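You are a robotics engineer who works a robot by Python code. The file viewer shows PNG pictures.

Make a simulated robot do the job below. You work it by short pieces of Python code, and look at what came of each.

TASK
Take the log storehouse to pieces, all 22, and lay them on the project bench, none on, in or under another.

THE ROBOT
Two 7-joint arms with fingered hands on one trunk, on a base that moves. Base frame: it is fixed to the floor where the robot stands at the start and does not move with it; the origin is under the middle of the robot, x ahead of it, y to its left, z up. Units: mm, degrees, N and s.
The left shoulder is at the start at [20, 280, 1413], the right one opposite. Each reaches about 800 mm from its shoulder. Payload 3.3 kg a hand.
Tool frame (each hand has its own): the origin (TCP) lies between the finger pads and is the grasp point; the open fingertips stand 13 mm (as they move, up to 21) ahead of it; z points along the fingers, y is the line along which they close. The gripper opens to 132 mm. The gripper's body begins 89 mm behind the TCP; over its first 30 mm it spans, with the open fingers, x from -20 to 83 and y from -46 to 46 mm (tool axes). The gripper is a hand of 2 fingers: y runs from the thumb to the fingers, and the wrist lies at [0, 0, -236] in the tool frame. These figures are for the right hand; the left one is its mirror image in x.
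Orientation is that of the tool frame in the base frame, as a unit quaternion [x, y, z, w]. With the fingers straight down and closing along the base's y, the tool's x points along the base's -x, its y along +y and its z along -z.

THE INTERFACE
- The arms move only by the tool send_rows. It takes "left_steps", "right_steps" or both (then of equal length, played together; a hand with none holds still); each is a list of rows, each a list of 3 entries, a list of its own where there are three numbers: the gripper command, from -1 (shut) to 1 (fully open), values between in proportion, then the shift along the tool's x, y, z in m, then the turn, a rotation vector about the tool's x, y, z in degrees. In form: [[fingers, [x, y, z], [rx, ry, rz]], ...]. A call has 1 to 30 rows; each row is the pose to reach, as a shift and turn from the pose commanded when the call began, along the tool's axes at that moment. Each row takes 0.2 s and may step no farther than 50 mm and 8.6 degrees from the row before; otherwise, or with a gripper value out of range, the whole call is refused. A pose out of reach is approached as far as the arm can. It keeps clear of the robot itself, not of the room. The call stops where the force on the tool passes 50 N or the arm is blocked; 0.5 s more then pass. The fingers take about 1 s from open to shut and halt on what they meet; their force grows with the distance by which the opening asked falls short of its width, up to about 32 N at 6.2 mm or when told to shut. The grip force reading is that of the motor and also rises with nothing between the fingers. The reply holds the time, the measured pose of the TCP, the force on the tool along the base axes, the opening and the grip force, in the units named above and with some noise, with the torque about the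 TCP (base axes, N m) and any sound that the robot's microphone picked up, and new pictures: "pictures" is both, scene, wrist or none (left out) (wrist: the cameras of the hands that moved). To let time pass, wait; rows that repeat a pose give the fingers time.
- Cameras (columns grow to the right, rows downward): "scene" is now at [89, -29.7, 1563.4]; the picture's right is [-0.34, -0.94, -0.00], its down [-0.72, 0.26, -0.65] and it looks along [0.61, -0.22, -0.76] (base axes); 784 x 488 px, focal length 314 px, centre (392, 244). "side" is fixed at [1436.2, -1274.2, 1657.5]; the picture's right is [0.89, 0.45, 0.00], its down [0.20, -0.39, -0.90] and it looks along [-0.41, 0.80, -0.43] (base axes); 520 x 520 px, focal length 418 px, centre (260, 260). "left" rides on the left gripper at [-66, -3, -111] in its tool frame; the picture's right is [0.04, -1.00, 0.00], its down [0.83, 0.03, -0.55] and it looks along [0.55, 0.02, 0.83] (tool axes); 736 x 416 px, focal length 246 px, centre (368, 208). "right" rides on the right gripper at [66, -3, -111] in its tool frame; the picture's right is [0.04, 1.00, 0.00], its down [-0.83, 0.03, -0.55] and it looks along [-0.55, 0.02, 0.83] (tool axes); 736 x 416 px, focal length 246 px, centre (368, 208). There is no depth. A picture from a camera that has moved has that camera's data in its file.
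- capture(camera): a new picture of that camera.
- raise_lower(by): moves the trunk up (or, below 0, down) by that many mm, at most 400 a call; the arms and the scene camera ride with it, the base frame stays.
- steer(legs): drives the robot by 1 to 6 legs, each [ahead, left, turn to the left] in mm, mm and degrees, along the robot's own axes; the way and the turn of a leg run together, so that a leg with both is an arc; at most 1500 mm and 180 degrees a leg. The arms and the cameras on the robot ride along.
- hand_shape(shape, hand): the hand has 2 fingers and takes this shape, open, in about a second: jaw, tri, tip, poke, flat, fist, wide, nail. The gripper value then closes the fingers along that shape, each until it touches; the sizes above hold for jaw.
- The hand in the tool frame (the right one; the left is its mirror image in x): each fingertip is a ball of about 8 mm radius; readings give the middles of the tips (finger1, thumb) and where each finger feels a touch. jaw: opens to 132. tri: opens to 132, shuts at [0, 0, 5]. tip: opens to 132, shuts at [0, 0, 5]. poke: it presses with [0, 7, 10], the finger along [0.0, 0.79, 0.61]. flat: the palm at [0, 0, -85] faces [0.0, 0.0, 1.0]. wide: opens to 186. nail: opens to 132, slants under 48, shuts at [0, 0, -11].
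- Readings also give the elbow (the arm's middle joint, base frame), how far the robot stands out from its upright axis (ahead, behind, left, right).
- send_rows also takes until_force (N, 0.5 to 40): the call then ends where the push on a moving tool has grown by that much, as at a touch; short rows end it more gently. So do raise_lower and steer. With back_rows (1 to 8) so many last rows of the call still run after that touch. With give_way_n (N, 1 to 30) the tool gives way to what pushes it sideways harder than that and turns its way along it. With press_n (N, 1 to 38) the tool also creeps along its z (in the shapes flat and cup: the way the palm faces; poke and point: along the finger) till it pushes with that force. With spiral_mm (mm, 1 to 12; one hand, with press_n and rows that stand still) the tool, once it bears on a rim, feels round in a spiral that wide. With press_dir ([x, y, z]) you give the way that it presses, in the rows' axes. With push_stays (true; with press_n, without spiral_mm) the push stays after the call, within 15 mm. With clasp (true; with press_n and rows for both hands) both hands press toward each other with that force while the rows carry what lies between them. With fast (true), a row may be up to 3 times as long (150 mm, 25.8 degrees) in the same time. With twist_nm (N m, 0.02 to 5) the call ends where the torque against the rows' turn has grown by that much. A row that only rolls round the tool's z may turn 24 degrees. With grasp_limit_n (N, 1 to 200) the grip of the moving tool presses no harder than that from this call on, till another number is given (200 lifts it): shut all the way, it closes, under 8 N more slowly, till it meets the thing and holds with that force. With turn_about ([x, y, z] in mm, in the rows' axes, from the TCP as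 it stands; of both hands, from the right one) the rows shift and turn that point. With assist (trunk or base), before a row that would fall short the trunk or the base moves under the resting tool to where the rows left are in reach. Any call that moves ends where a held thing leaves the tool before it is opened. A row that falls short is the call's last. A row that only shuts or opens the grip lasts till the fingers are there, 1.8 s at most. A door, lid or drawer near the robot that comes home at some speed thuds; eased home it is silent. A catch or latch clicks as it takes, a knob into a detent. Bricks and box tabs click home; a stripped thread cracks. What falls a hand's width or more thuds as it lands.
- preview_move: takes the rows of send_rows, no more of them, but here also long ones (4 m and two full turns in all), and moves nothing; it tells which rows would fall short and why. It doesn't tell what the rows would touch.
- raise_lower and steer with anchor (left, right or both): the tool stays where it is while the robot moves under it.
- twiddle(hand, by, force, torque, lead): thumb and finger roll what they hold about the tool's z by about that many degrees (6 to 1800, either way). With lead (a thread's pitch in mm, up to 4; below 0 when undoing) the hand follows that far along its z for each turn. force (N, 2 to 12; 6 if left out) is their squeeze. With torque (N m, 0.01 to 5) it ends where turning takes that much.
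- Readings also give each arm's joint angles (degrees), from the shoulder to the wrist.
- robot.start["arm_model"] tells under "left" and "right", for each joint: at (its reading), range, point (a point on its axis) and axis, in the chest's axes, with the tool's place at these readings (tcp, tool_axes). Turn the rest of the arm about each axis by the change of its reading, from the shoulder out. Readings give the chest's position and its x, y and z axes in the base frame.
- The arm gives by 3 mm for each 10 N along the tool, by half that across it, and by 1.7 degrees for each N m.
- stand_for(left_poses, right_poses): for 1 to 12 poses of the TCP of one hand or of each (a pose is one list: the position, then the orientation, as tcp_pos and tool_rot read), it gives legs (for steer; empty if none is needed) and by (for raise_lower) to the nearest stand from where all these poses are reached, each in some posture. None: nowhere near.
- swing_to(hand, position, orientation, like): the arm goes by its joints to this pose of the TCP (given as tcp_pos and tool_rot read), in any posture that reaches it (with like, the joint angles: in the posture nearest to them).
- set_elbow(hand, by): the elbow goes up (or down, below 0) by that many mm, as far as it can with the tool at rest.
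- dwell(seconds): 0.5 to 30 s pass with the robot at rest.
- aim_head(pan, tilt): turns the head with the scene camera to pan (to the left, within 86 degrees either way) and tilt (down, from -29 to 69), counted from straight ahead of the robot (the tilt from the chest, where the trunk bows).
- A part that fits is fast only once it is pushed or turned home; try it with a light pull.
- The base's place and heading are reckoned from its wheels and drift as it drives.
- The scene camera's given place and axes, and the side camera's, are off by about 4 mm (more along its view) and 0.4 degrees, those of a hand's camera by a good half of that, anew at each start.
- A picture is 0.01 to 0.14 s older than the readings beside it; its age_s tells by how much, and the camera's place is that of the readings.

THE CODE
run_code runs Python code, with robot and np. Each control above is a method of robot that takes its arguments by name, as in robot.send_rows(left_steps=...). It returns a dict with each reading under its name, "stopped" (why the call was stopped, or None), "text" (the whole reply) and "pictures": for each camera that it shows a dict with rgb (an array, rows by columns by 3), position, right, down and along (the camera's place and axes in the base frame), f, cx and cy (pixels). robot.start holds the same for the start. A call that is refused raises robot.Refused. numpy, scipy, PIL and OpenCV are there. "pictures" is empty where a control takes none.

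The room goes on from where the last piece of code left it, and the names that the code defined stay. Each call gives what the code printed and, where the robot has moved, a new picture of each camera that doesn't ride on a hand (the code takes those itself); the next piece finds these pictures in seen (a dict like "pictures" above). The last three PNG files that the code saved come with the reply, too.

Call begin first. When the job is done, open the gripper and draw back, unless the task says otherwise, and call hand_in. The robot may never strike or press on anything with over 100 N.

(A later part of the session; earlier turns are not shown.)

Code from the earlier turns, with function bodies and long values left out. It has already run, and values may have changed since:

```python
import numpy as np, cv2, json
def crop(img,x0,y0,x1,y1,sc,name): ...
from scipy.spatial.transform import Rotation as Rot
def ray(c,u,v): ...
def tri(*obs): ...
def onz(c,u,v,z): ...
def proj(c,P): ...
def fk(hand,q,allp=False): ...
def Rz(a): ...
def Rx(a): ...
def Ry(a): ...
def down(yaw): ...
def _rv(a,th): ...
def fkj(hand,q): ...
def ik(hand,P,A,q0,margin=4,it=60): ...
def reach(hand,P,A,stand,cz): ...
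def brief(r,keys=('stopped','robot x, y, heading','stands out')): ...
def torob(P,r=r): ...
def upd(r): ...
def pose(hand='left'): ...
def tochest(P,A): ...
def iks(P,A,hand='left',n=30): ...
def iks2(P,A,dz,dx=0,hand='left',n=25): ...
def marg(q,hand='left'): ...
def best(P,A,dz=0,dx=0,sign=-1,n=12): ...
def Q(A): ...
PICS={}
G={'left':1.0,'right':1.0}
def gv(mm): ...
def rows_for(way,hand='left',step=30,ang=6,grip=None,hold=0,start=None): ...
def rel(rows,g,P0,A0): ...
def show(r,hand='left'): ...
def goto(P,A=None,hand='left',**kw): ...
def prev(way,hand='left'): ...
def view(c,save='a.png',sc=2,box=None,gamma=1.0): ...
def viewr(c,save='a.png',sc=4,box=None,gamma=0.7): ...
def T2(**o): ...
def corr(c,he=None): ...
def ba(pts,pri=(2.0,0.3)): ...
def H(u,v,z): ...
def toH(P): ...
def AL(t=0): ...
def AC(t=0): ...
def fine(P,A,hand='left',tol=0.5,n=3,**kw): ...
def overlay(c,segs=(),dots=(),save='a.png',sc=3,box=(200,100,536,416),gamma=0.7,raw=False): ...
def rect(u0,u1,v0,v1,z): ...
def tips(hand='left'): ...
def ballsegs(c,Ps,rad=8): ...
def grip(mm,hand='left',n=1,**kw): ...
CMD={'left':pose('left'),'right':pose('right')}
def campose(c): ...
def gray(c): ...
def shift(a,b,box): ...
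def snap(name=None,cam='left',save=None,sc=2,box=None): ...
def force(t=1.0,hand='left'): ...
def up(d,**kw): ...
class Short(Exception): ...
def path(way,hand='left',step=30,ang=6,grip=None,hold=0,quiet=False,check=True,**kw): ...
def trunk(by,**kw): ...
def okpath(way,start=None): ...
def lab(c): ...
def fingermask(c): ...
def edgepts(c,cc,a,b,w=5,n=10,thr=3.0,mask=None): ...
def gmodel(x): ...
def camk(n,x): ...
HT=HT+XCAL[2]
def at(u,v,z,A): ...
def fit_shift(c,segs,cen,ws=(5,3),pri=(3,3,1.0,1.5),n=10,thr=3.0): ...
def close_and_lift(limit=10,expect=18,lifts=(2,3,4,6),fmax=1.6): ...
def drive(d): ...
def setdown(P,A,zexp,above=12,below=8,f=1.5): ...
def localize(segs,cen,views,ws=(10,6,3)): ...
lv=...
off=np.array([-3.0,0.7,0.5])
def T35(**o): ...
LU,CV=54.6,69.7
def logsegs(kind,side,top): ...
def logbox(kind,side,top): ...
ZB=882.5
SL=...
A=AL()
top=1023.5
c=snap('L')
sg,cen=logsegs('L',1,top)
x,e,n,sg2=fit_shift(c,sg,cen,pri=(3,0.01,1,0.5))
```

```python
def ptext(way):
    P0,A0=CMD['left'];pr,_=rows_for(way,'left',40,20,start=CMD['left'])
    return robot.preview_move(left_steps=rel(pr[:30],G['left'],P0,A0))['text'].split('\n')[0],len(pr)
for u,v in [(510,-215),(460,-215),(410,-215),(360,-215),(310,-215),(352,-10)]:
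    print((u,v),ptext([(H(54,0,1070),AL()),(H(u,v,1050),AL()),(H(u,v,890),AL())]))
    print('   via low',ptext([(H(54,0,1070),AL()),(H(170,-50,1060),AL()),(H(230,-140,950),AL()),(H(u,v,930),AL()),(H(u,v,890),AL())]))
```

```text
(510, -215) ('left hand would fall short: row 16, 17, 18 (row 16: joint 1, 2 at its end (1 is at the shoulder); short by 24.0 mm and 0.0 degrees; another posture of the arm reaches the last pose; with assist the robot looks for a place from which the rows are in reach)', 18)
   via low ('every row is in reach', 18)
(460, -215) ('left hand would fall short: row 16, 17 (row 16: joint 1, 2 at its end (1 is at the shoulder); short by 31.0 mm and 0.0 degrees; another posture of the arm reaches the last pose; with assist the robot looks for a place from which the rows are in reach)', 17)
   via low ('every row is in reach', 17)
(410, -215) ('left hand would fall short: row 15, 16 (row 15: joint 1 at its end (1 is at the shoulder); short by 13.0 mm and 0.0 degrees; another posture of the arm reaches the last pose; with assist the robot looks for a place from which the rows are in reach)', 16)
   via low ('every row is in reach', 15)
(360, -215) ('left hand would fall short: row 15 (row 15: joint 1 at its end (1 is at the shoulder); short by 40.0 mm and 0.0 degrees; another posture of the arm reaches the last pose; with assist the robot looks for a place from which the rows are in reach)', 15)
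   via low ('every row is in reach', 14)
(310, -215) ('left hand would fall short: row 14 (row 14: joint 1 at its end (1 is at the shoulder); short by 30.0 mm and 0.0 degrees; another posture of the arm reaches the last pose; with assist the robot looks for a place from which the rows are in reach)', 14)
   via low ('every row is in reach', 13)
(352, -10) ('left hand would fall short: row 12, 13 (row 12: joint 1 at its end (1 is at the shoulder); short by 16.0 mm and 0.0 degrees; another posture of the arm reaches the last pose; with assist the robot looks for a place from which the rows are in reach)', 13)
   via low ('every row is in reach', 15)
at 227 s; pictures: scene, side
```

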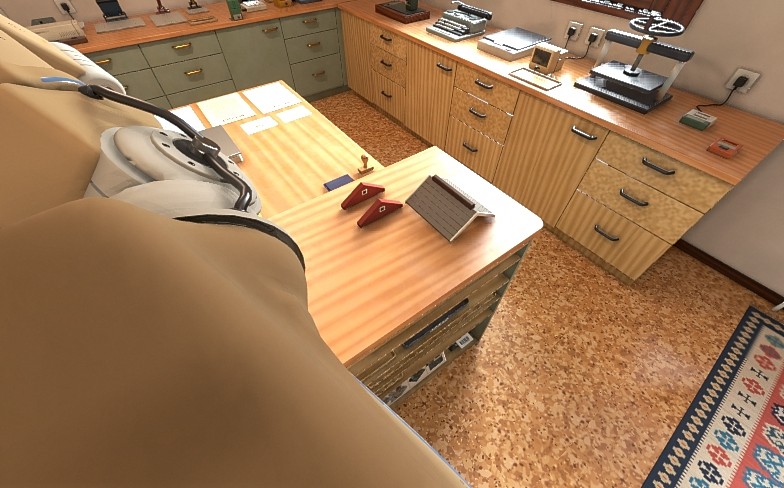

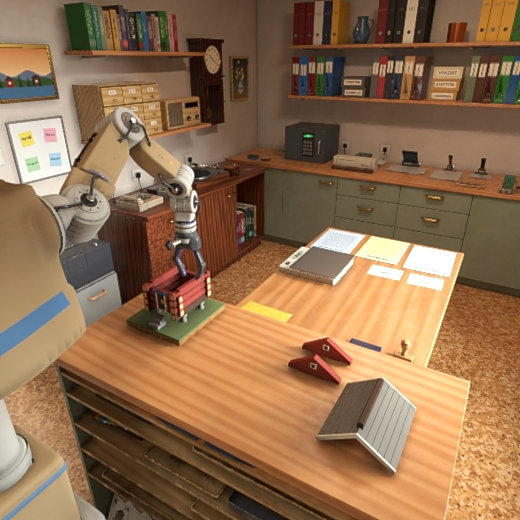

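```python
def pick_log(kind,side,top,A=None,limit=10,tag='a',maxcorr=3.5,dz=5):
    A=(AL() if kind=='L' else AC()) if A is None else A
    u,v=(side*LU,0) if kind=='L' else (0,side*CV)
    i=0 if kind=='L' else 1
    pri=(3,0.01,1,0.3) if kind=='L' else (0.01,3,1,0.3)
    sg,cen=logsegs(kind,side,top)
    goto(at(u,v,top+28,A),A,grip=gv(36),hold=3,quiet=True);c=snap('hov')
    x,e,n,sg2=fit_shift(c,sg,cen,pri=pri,ws=(6,3));print('hover fit',x.round(2),round(e,2),n)
    if abs(x[i])>maxcorr or abs(x[2])>2 or n<10 or e>0.8:
        overlay(c,sg2,box=(200,0,536,330),save=tag+'.png');raise Exception('bad fit')
    A2=Rz(x[2])@A
    r=goto(at(u+x[0],v+x[1],top-dz,A2),A2,step=4,until_force=2.5,hold=3,quiet=True)
    if r['stopped']: raise Exception('touched on the way down')
    c=snap('low');x2,e,n,sg3=fit_shift(c,sg2,cen,pri=pri,ws=(5,3));print('low fit',x2.round(2),round(e,2),n)
    if abs(x2[i])>2.5 or n<8 or e>0.9:
        overlay(c,sg3,box=(200,0,536,330),save=tag+'.png');raise Exception('bad fit 2')
    x=x+x2;A2=Rz(x[2])@A
    if abs(x2[i])>0.3 or abs(x2[2])>0.3: goto(at(u+x[0],v+x[1],top-dz,A2),A2,step=1,hold=2,quiet=True,check=False)
    ok=close_and_lift(limit=limit,lifts=(3,4,7),fmax=1.1)
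    c2=snap('held')
    return ok,c,sg3,c2
ok,c,sg,c2=pick_log('L',1,1023.5)
overlay(c,sg,box=(200,0,536,330),save='a.png',sc=2.5);view(c2,'b.png',2,None,0.7)
```

```text
hover fit [-0.17 -0.   -0.07  0.27] 0.46 24
low fit [-0.86  0.   -0.11  0.25] 0.26 24
closed gap 12.6 gf 10.7 F0 [ 0.43  0.41 -0.12] F [ 0.05 -0.07 -0.14] touch [[0.3, 9.4, 5.1], [0.0, -9.4, 4.2]]
ODD GAP
at 235 s; pictures: scene, side, a.png, b.png
```

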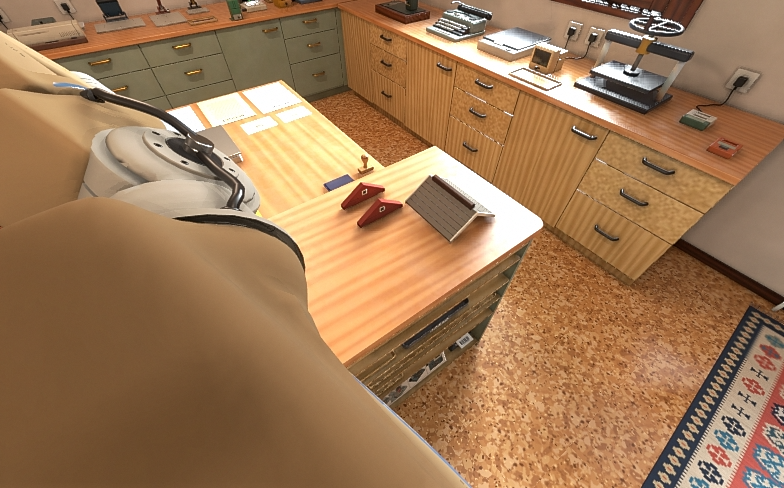

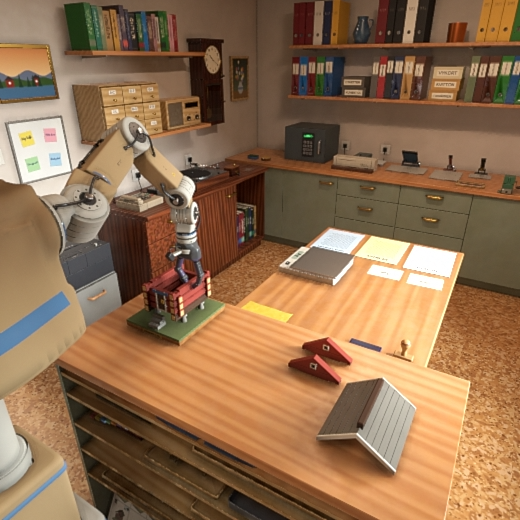

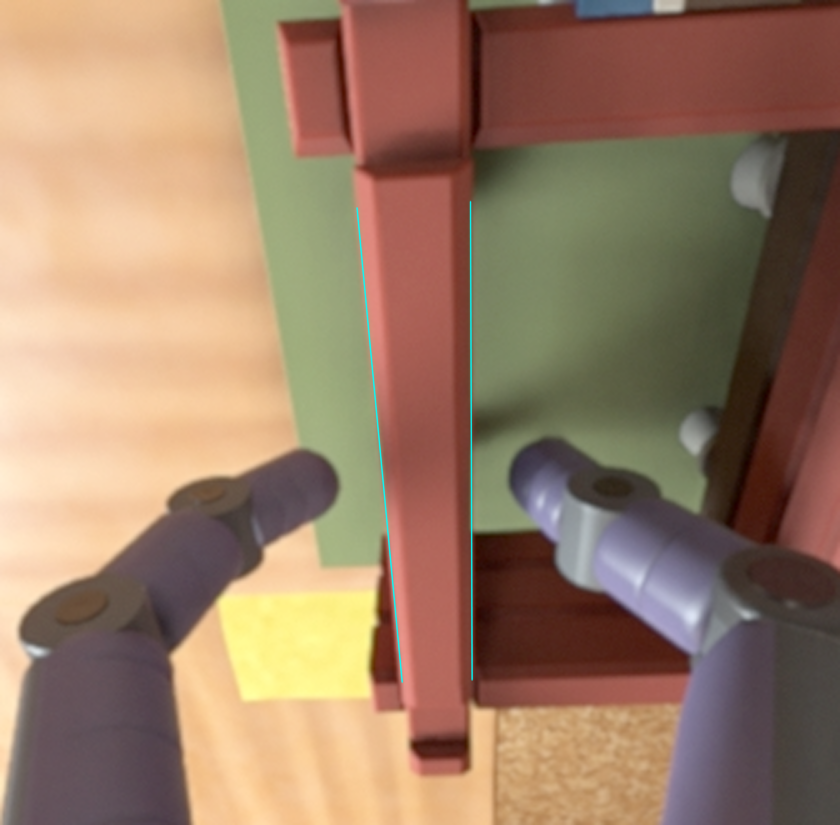

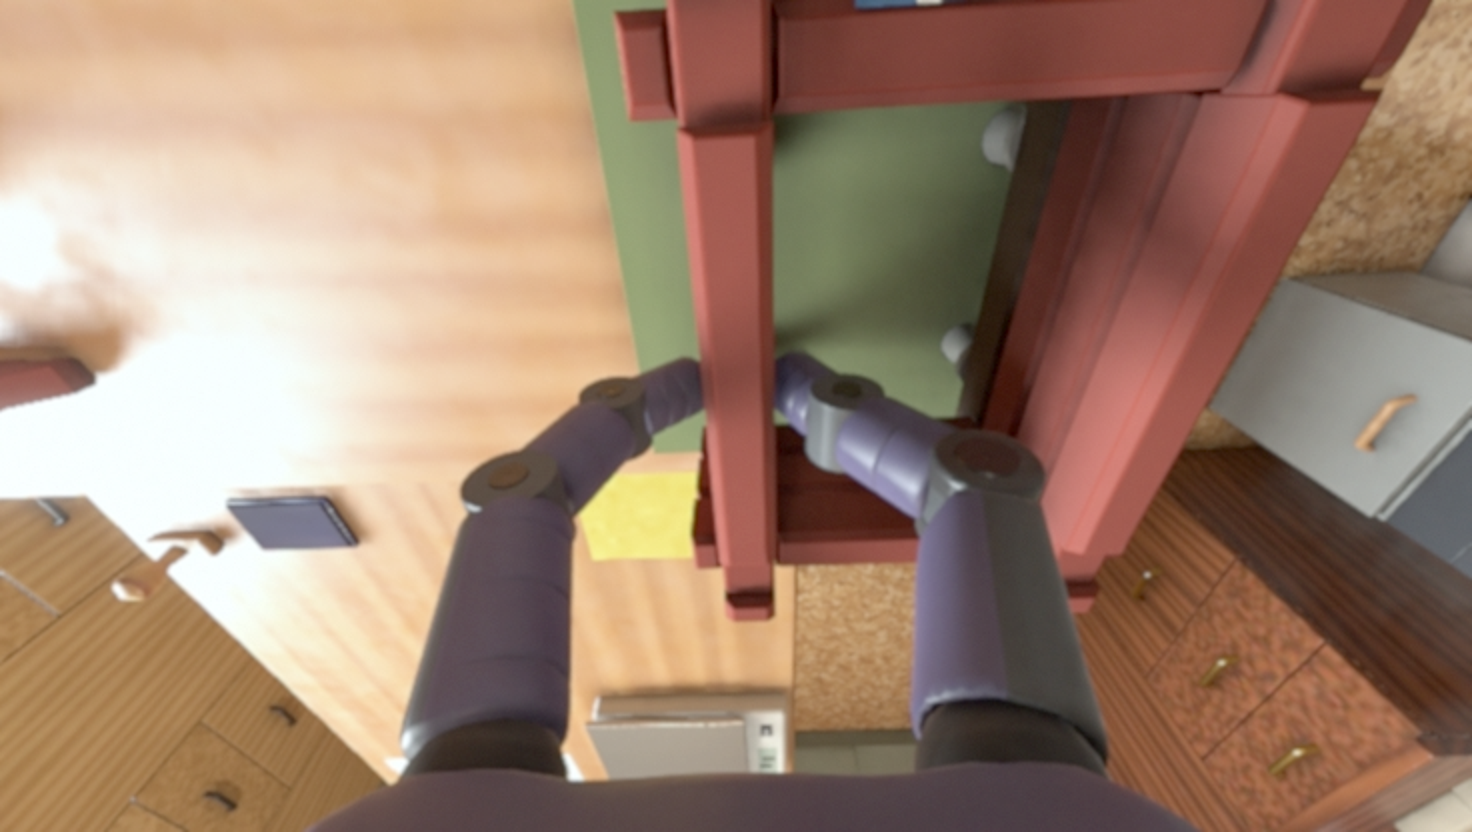

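```python
def lift_out(lifts=(3,4,7),fmax=1.1):
    for d in lifts:
        r=up(d,step=1.5,hold=3,quiet=True,until_force=4,check=False);F=np.array(r.get('left_mean force',r['left_ft_force']))
        print('  z',round(CMD['left'][0][2],1),F,r['left_finger_gap'],r['stopped'] or '')
        if r['stopped'] or abs(F[2])>fmax: print('HEAVY');return False
    return True
def close_and_lift(limit=10,expect=18,lifts=(3,4,7),fmax=1.1):
    r=grip(0,grasp_limit_n=limit);F=force(0.8);t=r.get('left_touch')
    print('closed gap',r['left_finger_gap'],'gf',r['left_grip_force'],'F',F,'touch',t)
    if not(expect-7<r['left_finger_gap']<expect+3): print('ODD GAP');return False
    for k in range(3):
        if np.linalg.norm(F[:2])<0.7: break
        P,A=CMD['left'];d=np.r_[F[:2],0]*0.2;d*=min(1,0.7/np.linalg.norm(d))
        goto(P+d,A,hold=1,quiet=True,check=False);F=force(0.8);print(' eased',d.round(2),F)
    return lift_out(lifts,fmax)
ok=lift_out()
assert ok
r=goto(np.r_[CMD['left'][0][:2],1062],None,step=10,quiet=True)
c=snap('held',save='a.png')
r=path([(H(170,-50,1060),AL()),(H(230,-140,955),AL()),(H(510,-215,950),AL())],step=22)
st=setdown(H(510,-215,0),AL(),ZB+19,above=10,below=6)
c=snap('set',save='b.png')
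```

```text
z 1021.5 [-0.04  0.26 -0.36] 12.6 
  z 1025.5 [ 0.33  0.03 -0.35] 12.6 
  z 1032.5 [ 0.16  0.05 -0.31] 12.6 
P [1161.8 -569.6  949.7] z [ 0.004 -0.002 -1.   ] y [ 0.998 -0.066  0.004] F [1.0, 0.4, -0.2] gap 12.6 gf 9.8 q [69, 49, -81, 62, -77, -8, 102] 
   > left_touch: [[0.8, 8.9, 4.7], [0.4, -8.6, 5.2]]
down at z 896.7 exp 901.5 F [ 0.19  0.27 -0.09] stopped False
at 250 s; pictures: scene, side, a.png, b.png
```

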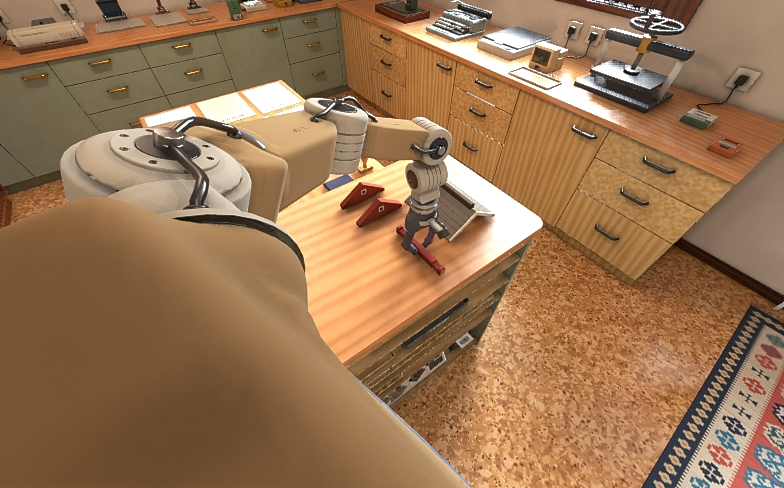

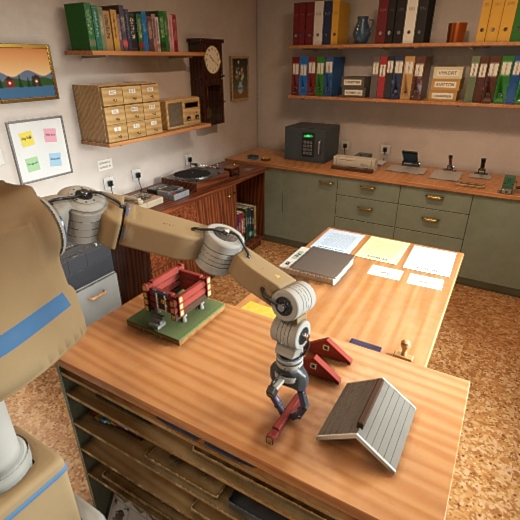

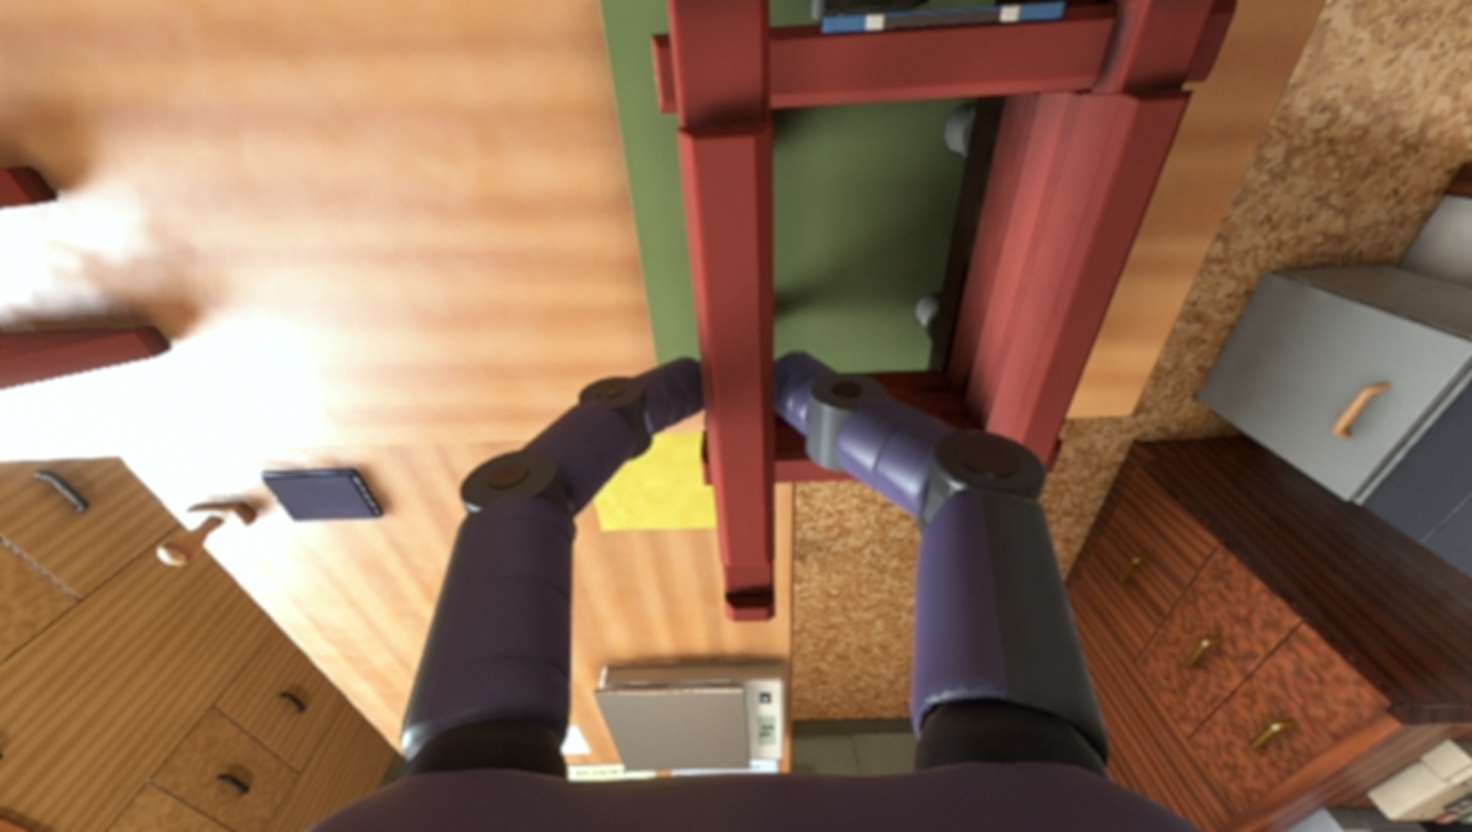

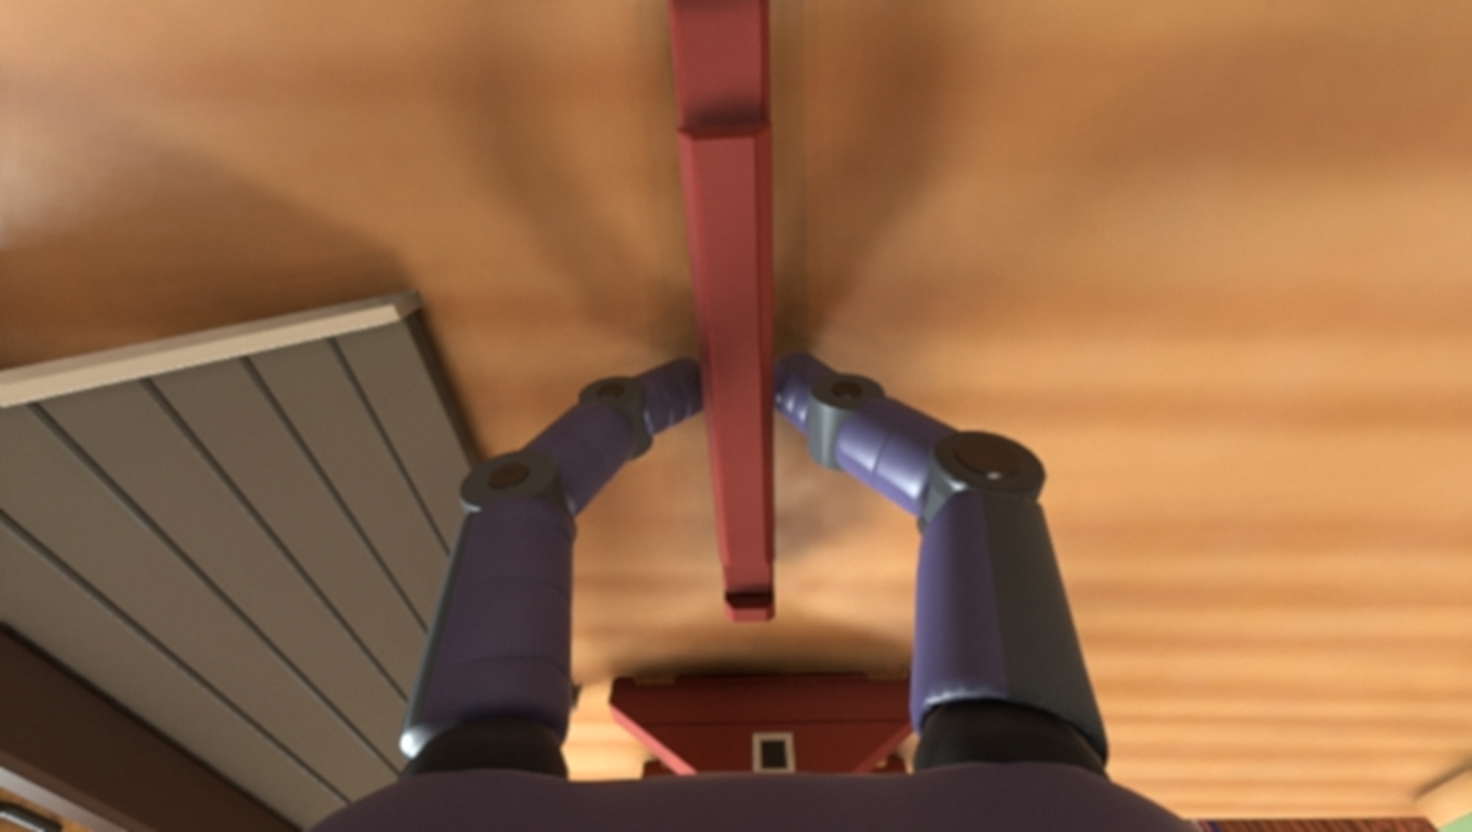

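```python
P=CMD['left'][0].copy()
r=goto([P[0],P[1],887],None,step=1,until_force=1.5)
print(force(),pose()[0])
assert r['stopped']
def release(w=27,h=40):
    r=grip(w);r=goto(CMD['left'][0],None,hold=1,quiet=True,check=False);print('released gap',r['left_finger_gap'],r.get('left_touch'))
    r=up(22,step=4,quiet=True,check=False);r=up(h-22,step=12,quiet=True,check=False);return r
release(h=56)
c=snap('set',save='a.png')
```

```text
P [1162.6 -572.9  895. ] z [ 0.006 -0.    -1.   ] y [ 0.998 -0.068  0.006] F [1.1, -0.1, -0.4] gap 12.8 gf 9.8 q [64, 44, -83, 52, -69, -8, 96] STOP:stopped in row 3 (left hand): the force on the tool changed by as much as was asked; the commanded pose now lies on the row's line, as far along as the tool got
   > left_touch: [[-0.1, 8.8, 4.8], [0.5, -9.9, 5.0]]
[ 0.19 -0.36  0.34] [1162.5 -572.7  895. ]
released gap 25.9 None
at 257 s; pictures: scene, side, a.png
```

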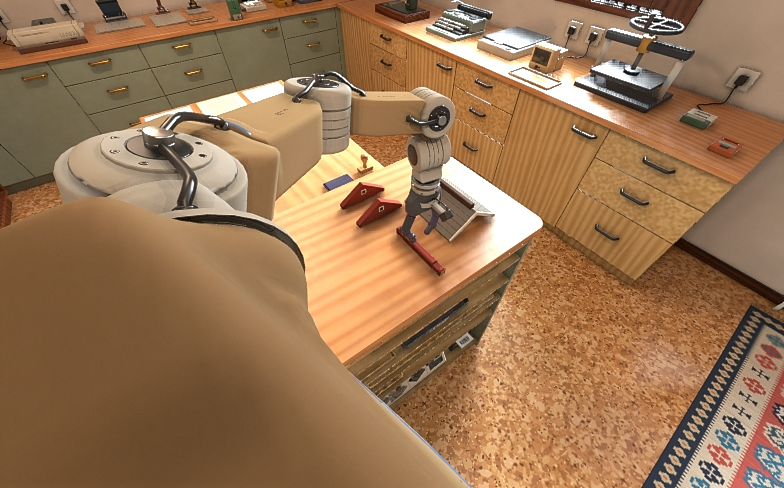

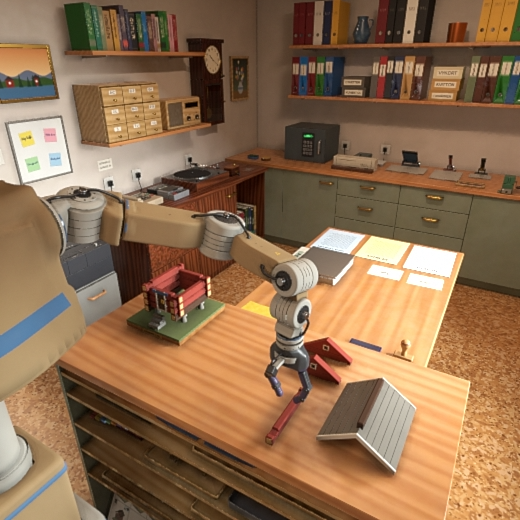

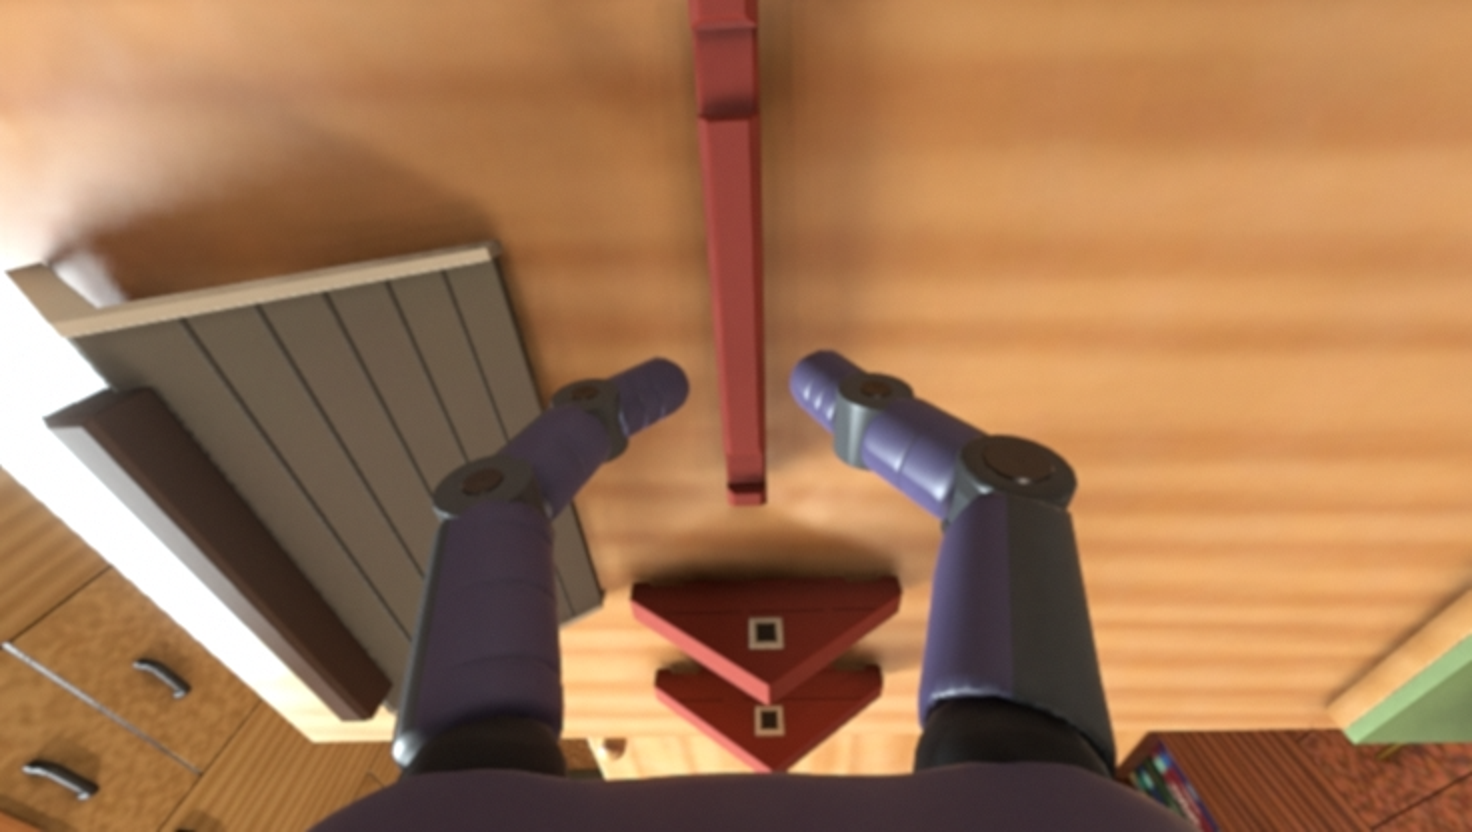

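```python
ZB=876.0
def path(way,hand='left',step=30,ang=6,grip=None,hold=0,quiet=False,check=True,**kw):
    rows,g=rows_for(way,hand,step,ang,grip,hold,start=CMD[hand]);Ps,As=CMD[hand]
    if check:
        P0,A0=CMD[hand];pr,_=rows_for(way,hand,40,12,start=CMD[hand])
        if len(pr)>30: pr,_=rows_for(way,hand,80,24,start=CMD[hand])
        t=robot.preview_move(**{hand+'_steps':rel(pr[:30],g,P0,A0)})['text']
        if 'every row is in reach' not in t: raise Short(t)
    G[hand]=g
    while rows:
        P0,A0=CMD[hand];k=min(30,len(rows))
        while k>1 and Rot.from_matrix(A0.T@rows[k-1][1]).magnitude()>np.radians(150):k-=1
        r=upd(robot.send_rows(**{hand+'_steps':rel(rows[:k],g,P0,A0)},**kw))
        CMD[hand]=rows[k-1];rows=rows[k:]
        if r['stopped']:
            Pm,Am=pose(hand);Pe,Ae=CMD[hand];d=Pe-P0
            if "row's line" in r['stopped'] and len(way)==1 and np.linalg.norm(d)>1 and Rot.from_matrix(A0.T@Ae).magnitude()<0.01:
                d/=np.linalg.norm(d);CMD[hand]=(P0+d*((Pm-P0)@d),Ae)
            else: CMD[hand]=(Pm,Am)
            break
        if 'out of reach' in r['text']:
            CMD[hand]=pose(hand);show(r,hand);raise Short('fell short while moving')
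    for l in r['text'].split('\n'):
        if any(w in l.lower() for w in('sound','heard','thud','click')): print('   >>',l)
    e=np.linalg.norm(pose(hand)[0]-CMD[hand][0])
    if e>5: print('!!! off by',round(e,1))
    if not quiet or (r['stopped'] and 'until_force' not in kw) or e>5: show(r,hand)
    return r
def setdown(P,A,zexp,above=8,below=5,f=1.5):
    goto([P[0],P[1],zexp+above],A,step=15,hold=1,quiet=True)
    r=goto([P[0],P[1],zexp-below],A,step=1.2,until_force=f,quiet=True)
    z=pose()[0][2];F=force(0.6);print('down at z',z,'exp',zexp,'F',F,'stopped',bool(r['stopped']))
    return bool(r['stopped']),z,F
DONE=[('roof',),('gableF',),('gableB',),('L',1,1023.5,510,-215)]
def back_to_house(zc,A,low=True):
    w=[(H(230,-140,955),AL()),(H(170,-50,zc),AL())] if low else []
    return path(w+[(H(60,0,zc),A)],step=30,grip=gv(36),hold=1)
def place_log(u,v,zc,A=None,low=True,dz=5):
    A=AL() if A is None else A
    goto(np.r_[CMD['left'][0][:2],zc],None,step=10,quiet=True)
    if low: w=[(H(170,-50,zc),A),(H(230,-140,955),A),(H(u,v,945),A)]
    else: w=[(H(u,v,zc),A),(H(u,v,945),A)]
    r=path(w,step=22,quiet=True)
    if 'left_touch' not in r: raise Exception('lost the log?')
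    ok,z,F=setdown(H(u,v,0),A,ZB+24-dz)
    if not ok or abs(z-(ZB+24-dz))>4: raise Exception('no clear touch')
    release(h=56);return snap('set')
back_to_house(1062,AL())
ok,c,sg,c2=pick_log('L',-1,1023.5);assert ok
overlay(c,sg,box=(200,0,536,330),save='a.png',sc=2)
c=place_log(460,-215,1055);DONE.append(('L',-1,1023.5,460,-215));view(c,'b.png',1.5)
```

```text
P [ 728.6 -325.1 1061.7] z [ 0.001 -0.004 -1.   ] y [ 0.998 -0.069  0.002] F [0.3, 0.0, -0.7] gap 33.8 gf 0.1 q [51, 133, -99, 99, -47, 19, 63] 
hover fit [-1.81 -0.   -0.29  0.19] 0.42 22
low fit [-0.4   0.   -0.28  0.2 ] 0.51 24
closed gap 12.9 gf 9.9 F [ 0.1   0.06 -0.29] touch [[0.5, 9.3, 5.2], [-0.6, -9.2, 5.4]]
  z 1021.5 [ 0.1   0.05 -0.09] 12.8 
  z 1025.5 [ 0.14  0.01 -0.23] 12.8 
  z 1032.5 [-0.08  0.25 -0.28] 12.8 
down at z 897.9 exp 895.0 F [ 0.28 -0.43  0.26] stopped True
released gap 26.0 None
at 289 s; pictures: scene, side, a.png, b.png
```

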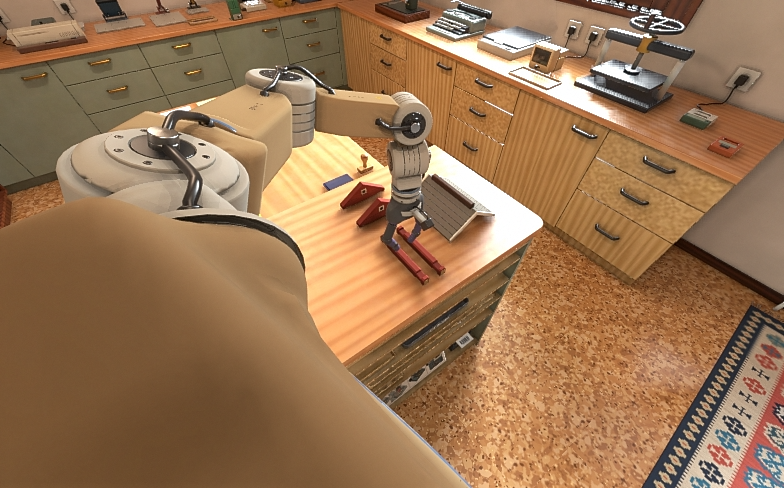

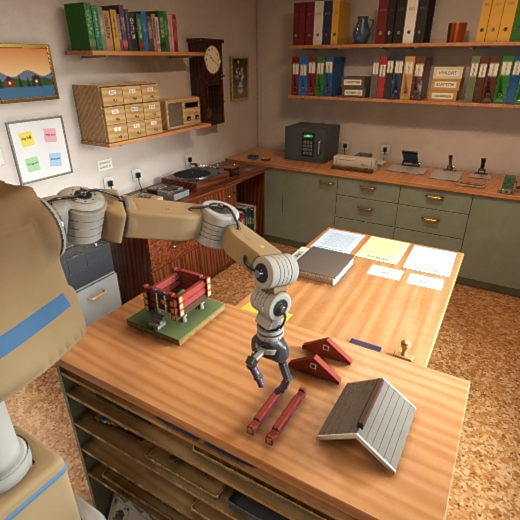

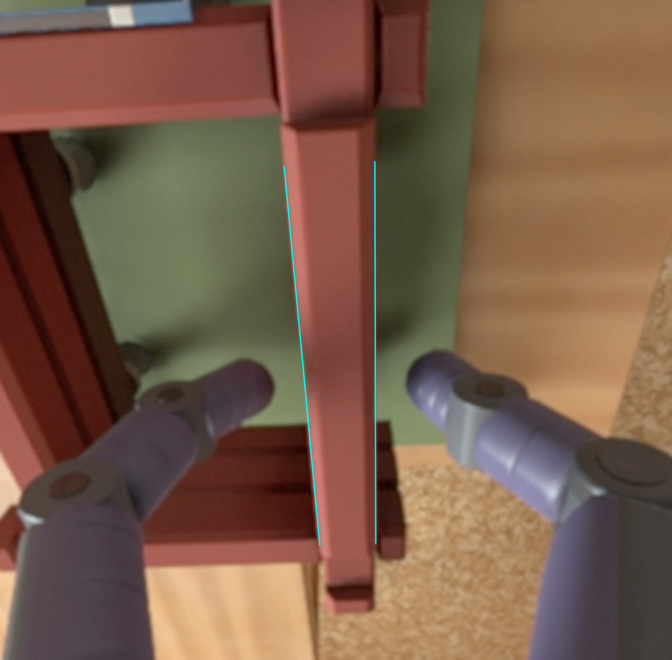

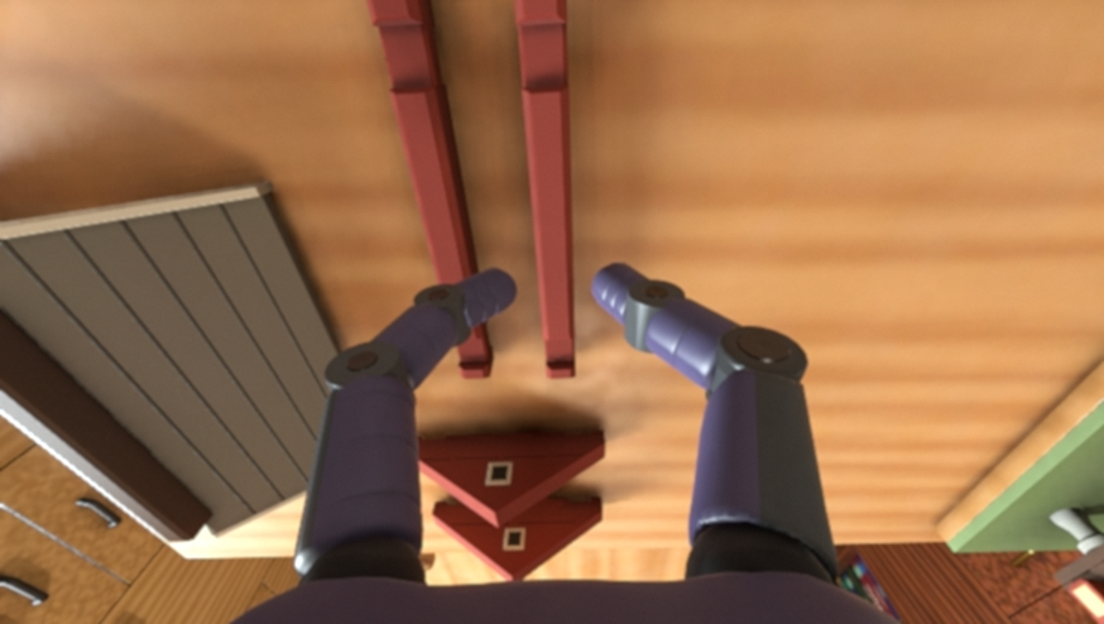

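```python
back_to_house(1050,AC())
ok,c,sg,c2=pick_log('C',1,1011.5);assert ok
overlay(c,sg+logbox('C',1,1011.5),box=(200,0,536,330),save='a.png',sc=2)
c=place_log(410,-215,1050);DONE.append(('C',1,1011.5,410,-215));view(c,'b.png',1.5)
back_to_house(1050,AC())
A=AC();goto(at(0,-CV,1040,A),A,hold=3,quiet=True);c=snap('door')
overlay(c,logbox('C',-1,1011.5),box=(200,0,536,330),save='c.png',sc=3)
```

```text
P [ 726.2 -324.2 1050.5] z [-0.004 -0.008 -1.   ] y [-0.068 -0.998  0.008] F [0.3, 0.4, -0.1] gap 34.3 gf 0.0 q [40, 130, -102, 100, -33, 22, -22] 
hover fit [ 0.   -2.58  0.83 -0.22] 0.87 17
Traceback (most recent call last):
  File "code54", line 3, in <module>
    ok,c,sg,c2=pick_log('C',1,1011.5);assert ok
               ~~~~~~~~^^^^^^^^^^^^^^
  File "code50", line 11, in pick_log
    overlay(c,sg2,box=(200,0,536,330),save=tag+'.png');raise Exception('bad fit')
                                                       ^^^^^^^^^^^^^^^^^^^^^^^^^^
Exception: bad fit
at 296 s; pictures: scene, side, a.png
```

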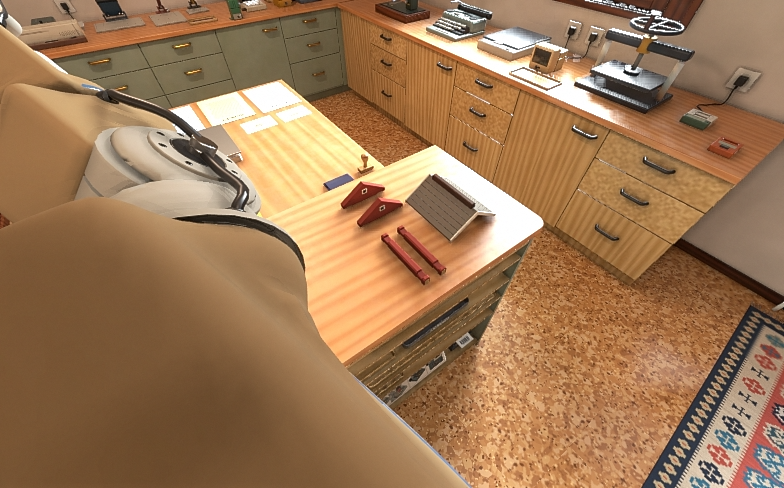

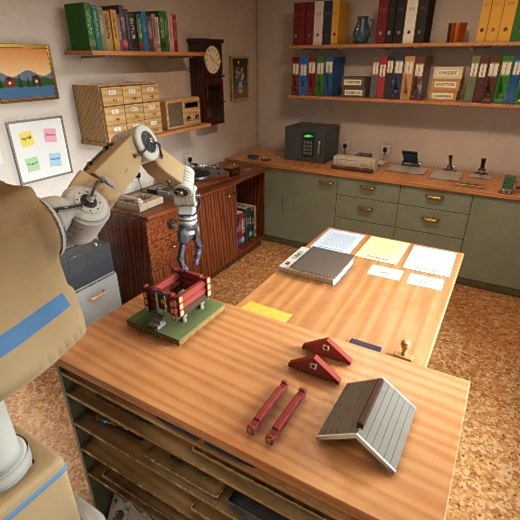

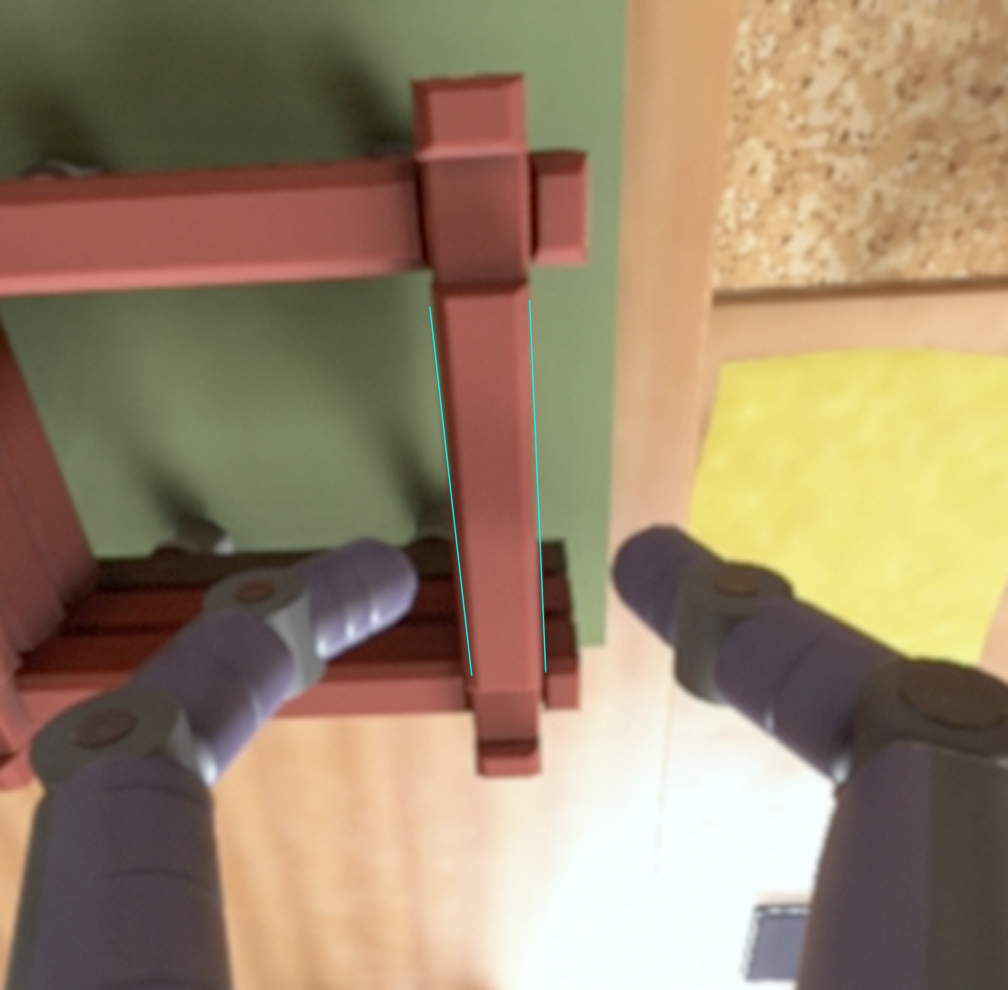

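```python
RES=[]
_path0=path
def path(way,hand='left',**kw):
    r=_path0(way,hand,**kw)
    if hand=='left' and not r['stopped']:
        P,A=CMD['left'];Pm,Am=pose()
        if np.linalg.norm(Pm-P)<6: RES.append(np.r_[Pm-P,Rot.from_matrix(Am@A.T).as_rotvec()])
    return r
def sync():
    if len(RES)>=4:
        m=np.mean(RES[-14:],0);P,A=CMD['left'];CMD['left']=(P+m[:3],Rot.from_rotvec(m[3:]).as_matrix()@A)
        print('sync',m[:3].round(1),np.degrees(m[3:]).round(2),len(RES))
    RES.clear()
HW=8.7
def logsegs(kind,side,top):
    z=top-2.5
    if kind=='L': return [(H(side*LU+e*HW,a,z),H(side*LU+e*HW,b,z)) for e in(-1,1) for a,b in((-55,28),(82,89))],H(side*LU,0,top-12)
    sg=[(H(a,side*CV+e*HW,z),H(b,side*CV+e*HW,z)) for e in(-1,1) for a,b in((-74,-67),(-42,15),(67,74))]
    return sg,H(0,side*CV,top-12)
for d in [(20,0,10),(0,-30,20),(-30,0,10),(0,20,15),(30,-20,30),(0,0,5)]:
    goto(H(d[0],CV+d[1],1045+d[2]),AC(),hold=1,quiet=True)
sync()
A=AC();goto(at(0,CV,1040,A),A,hold=3);c=snap('hov')
sg,cen=logsegs('C',1,1011.5);x,e,n,sg2=fit_shift(c,sg,cen,pri=(0.01,3,0.5,0.3),ws=(6,3));print(x.round(2),e,n)
overlay(c,sg2+logbox('C',1,1011.5),box=(200,0,536,330),save='a.png')
```

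```text
sync [-0.9  1.1  0.1] [-0.3   0.3   0.05] 6
P [ 672.5 -253.7 1039.4] z [ 0. -0. -1.] y [-0.066 -0.998  0.   ] F [0.3, 0.1, 0.5] gap 34.3 gf 0.1 q [45, 122, -117, 75, -26, 36, -30] 
[-0.   -0.68 -0.25  0.14] 0.226143991420948 23
at 303 s; pictures: scene, side, a.png
```

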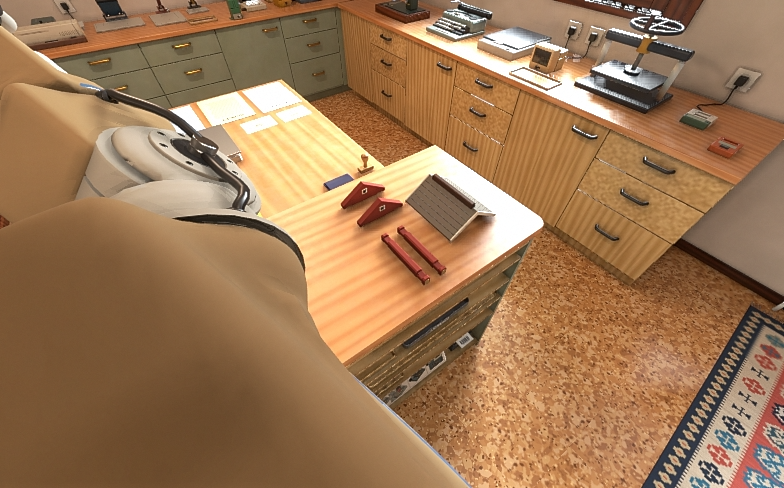

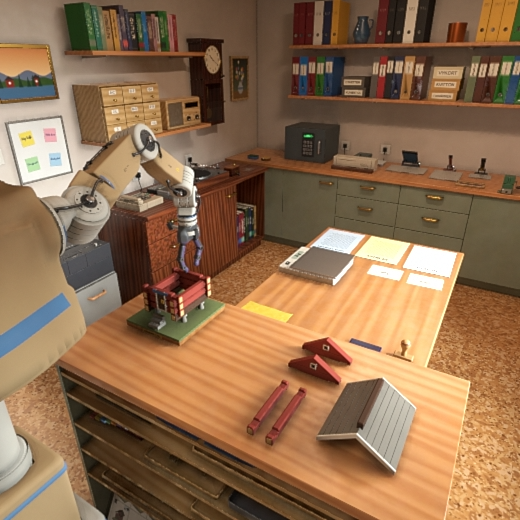

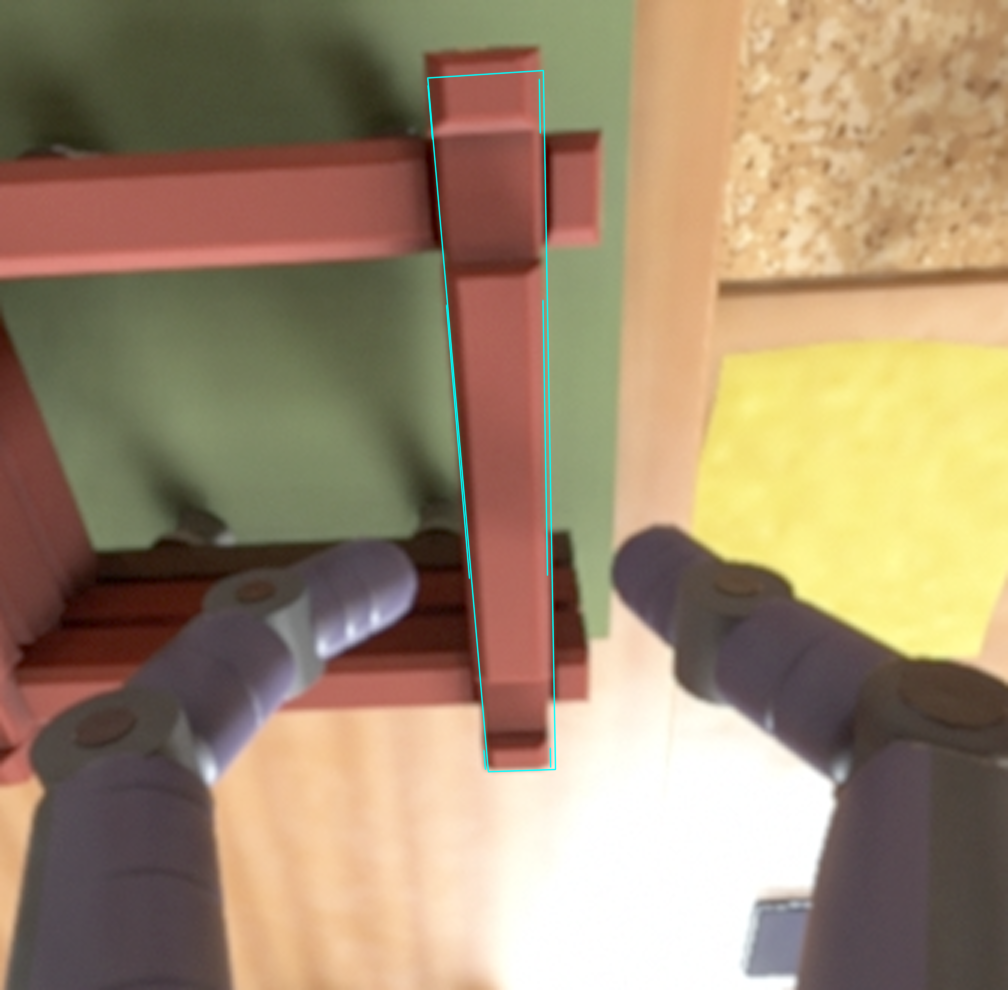

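```python
HO=H(-1.3,-0.3,0);HT-=0.15
def pick_log(kind,side,top,A=None,limit=10,tag='a',maxcorr=3.5,dz=5,segs=None,bias=0,w=36,expect=18):
    A=(AL() if kind=='L' else AC()) if A is None else A
    u,v=(side*LU,0) if kind=='L' else (0,side*CV+bias)
    i=0 if kind=='L' else 1
    pri=(3,0.01,0.5,0.3) if kind=='L' else (0.01,3,0.5,0.3)
    sg,cen=logsegs(kind,side,top)
    if segs is not None: sg=segs
    sync()
    goto(at(u,v,top+28,A),A,grip=gv(w),hold=3,quiet=True);c=snap('hov')
    x,e,n,sg2=fit_shift(c,sg,cen,pri=pri,ws=(6,3));print('hover fit',x.round(2),round(e,2),n)
    if abs(x[i])>maxcorr or abs(x[2])>2 or n<10 or e>0.8:
        overlay(c,sg2,box=(200,0,536,330),save=tag+'.png');raise Exception('bad fit')
    A2=Rz(x[2])@A
    r=goto(at(u+x[0],v+x[1],top-dz,A2),A2,step=4,until_force=2.5,hold=3,quiet=True)
    if r['stopped']: raise Exception('touched on the way down')
    c=snap('low');x2,e,n,sg3=fit_shift(c,sg2,cen,pri=pri,ws=(5,3));print('low fit',x2.round(2),round(e,2),n)
    if abs(x2[i])>2.5 or n<8 or e>0.9:
        overlay(c,sg3,box=(200,0,536,330),save=tag+'.png');raise Exception('bad fit 2')
    x=x+x2;A2=Rz(x[2])@A
    if abs(x2[i])>0.3 or abs(x2[2])>0.3: goto(at(u+x[0],v+x[1],top-dz,A2),A2,step=1,hold=2,quiet=True,check=False)
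    ok=close_and_lift(limit=limit,expect=expect)
    c2=snap('held')
    return ok,c,sg3,c2
ok,c,sg,c2=pick_log('C',1,1011.5);assert ok
overlay(c,sg,box=(200,0,536,330),save='a.png',sc=2)
c=place_log(410,-215,1050);DONE.append(('C',1,1011.5,410,-215));view(c,'b.png',1.5)
back_to_house(1050,AC())
A=AC();goto(at(0,-CV,1040,A),A,hold=3,quiet=True);c=snap('door')
overlay(c,logbox('C',-1,1011.5),box=(200,0,536,330),save='c.png',sc=3)
```

```text
hover fit [-0.   -0.88 -0.33  0.08] 0.33 22
low fit [-0.   -0.97  0.22  0.55] 0.43 23
closed gap 13.7 gf 10.6 F [ 0.16 -0.02 -0.12] touch [[0.3, 7.7, 5.0], [0.4, -10.1, 4.3]]
  z 1009.5 [-0.1  -0.37 -0.48] 12.9 
  z 1013.5 [ 0.02  0.14 -0.18] 12.9 
  z 1020.5 [ 0.03  0.26 -0.14] 13.0 
down at z 896.8 exp 895.0 F [-0.01 -0.38 -0.31] stopped True
released gap 26.8 None
P [ 725.  -325.2 1048.5] z [ 0.002 -0.    -1.   ] y [-0.07  -0.998 -0.   ] F [0.4, 0.6, 0.5] gap 35.3 gf 0.0 q [46, 131, -103, 100, -38, 19, -25]
at 340 s; pictures: scene, side, a.png, b.png, c.png
```

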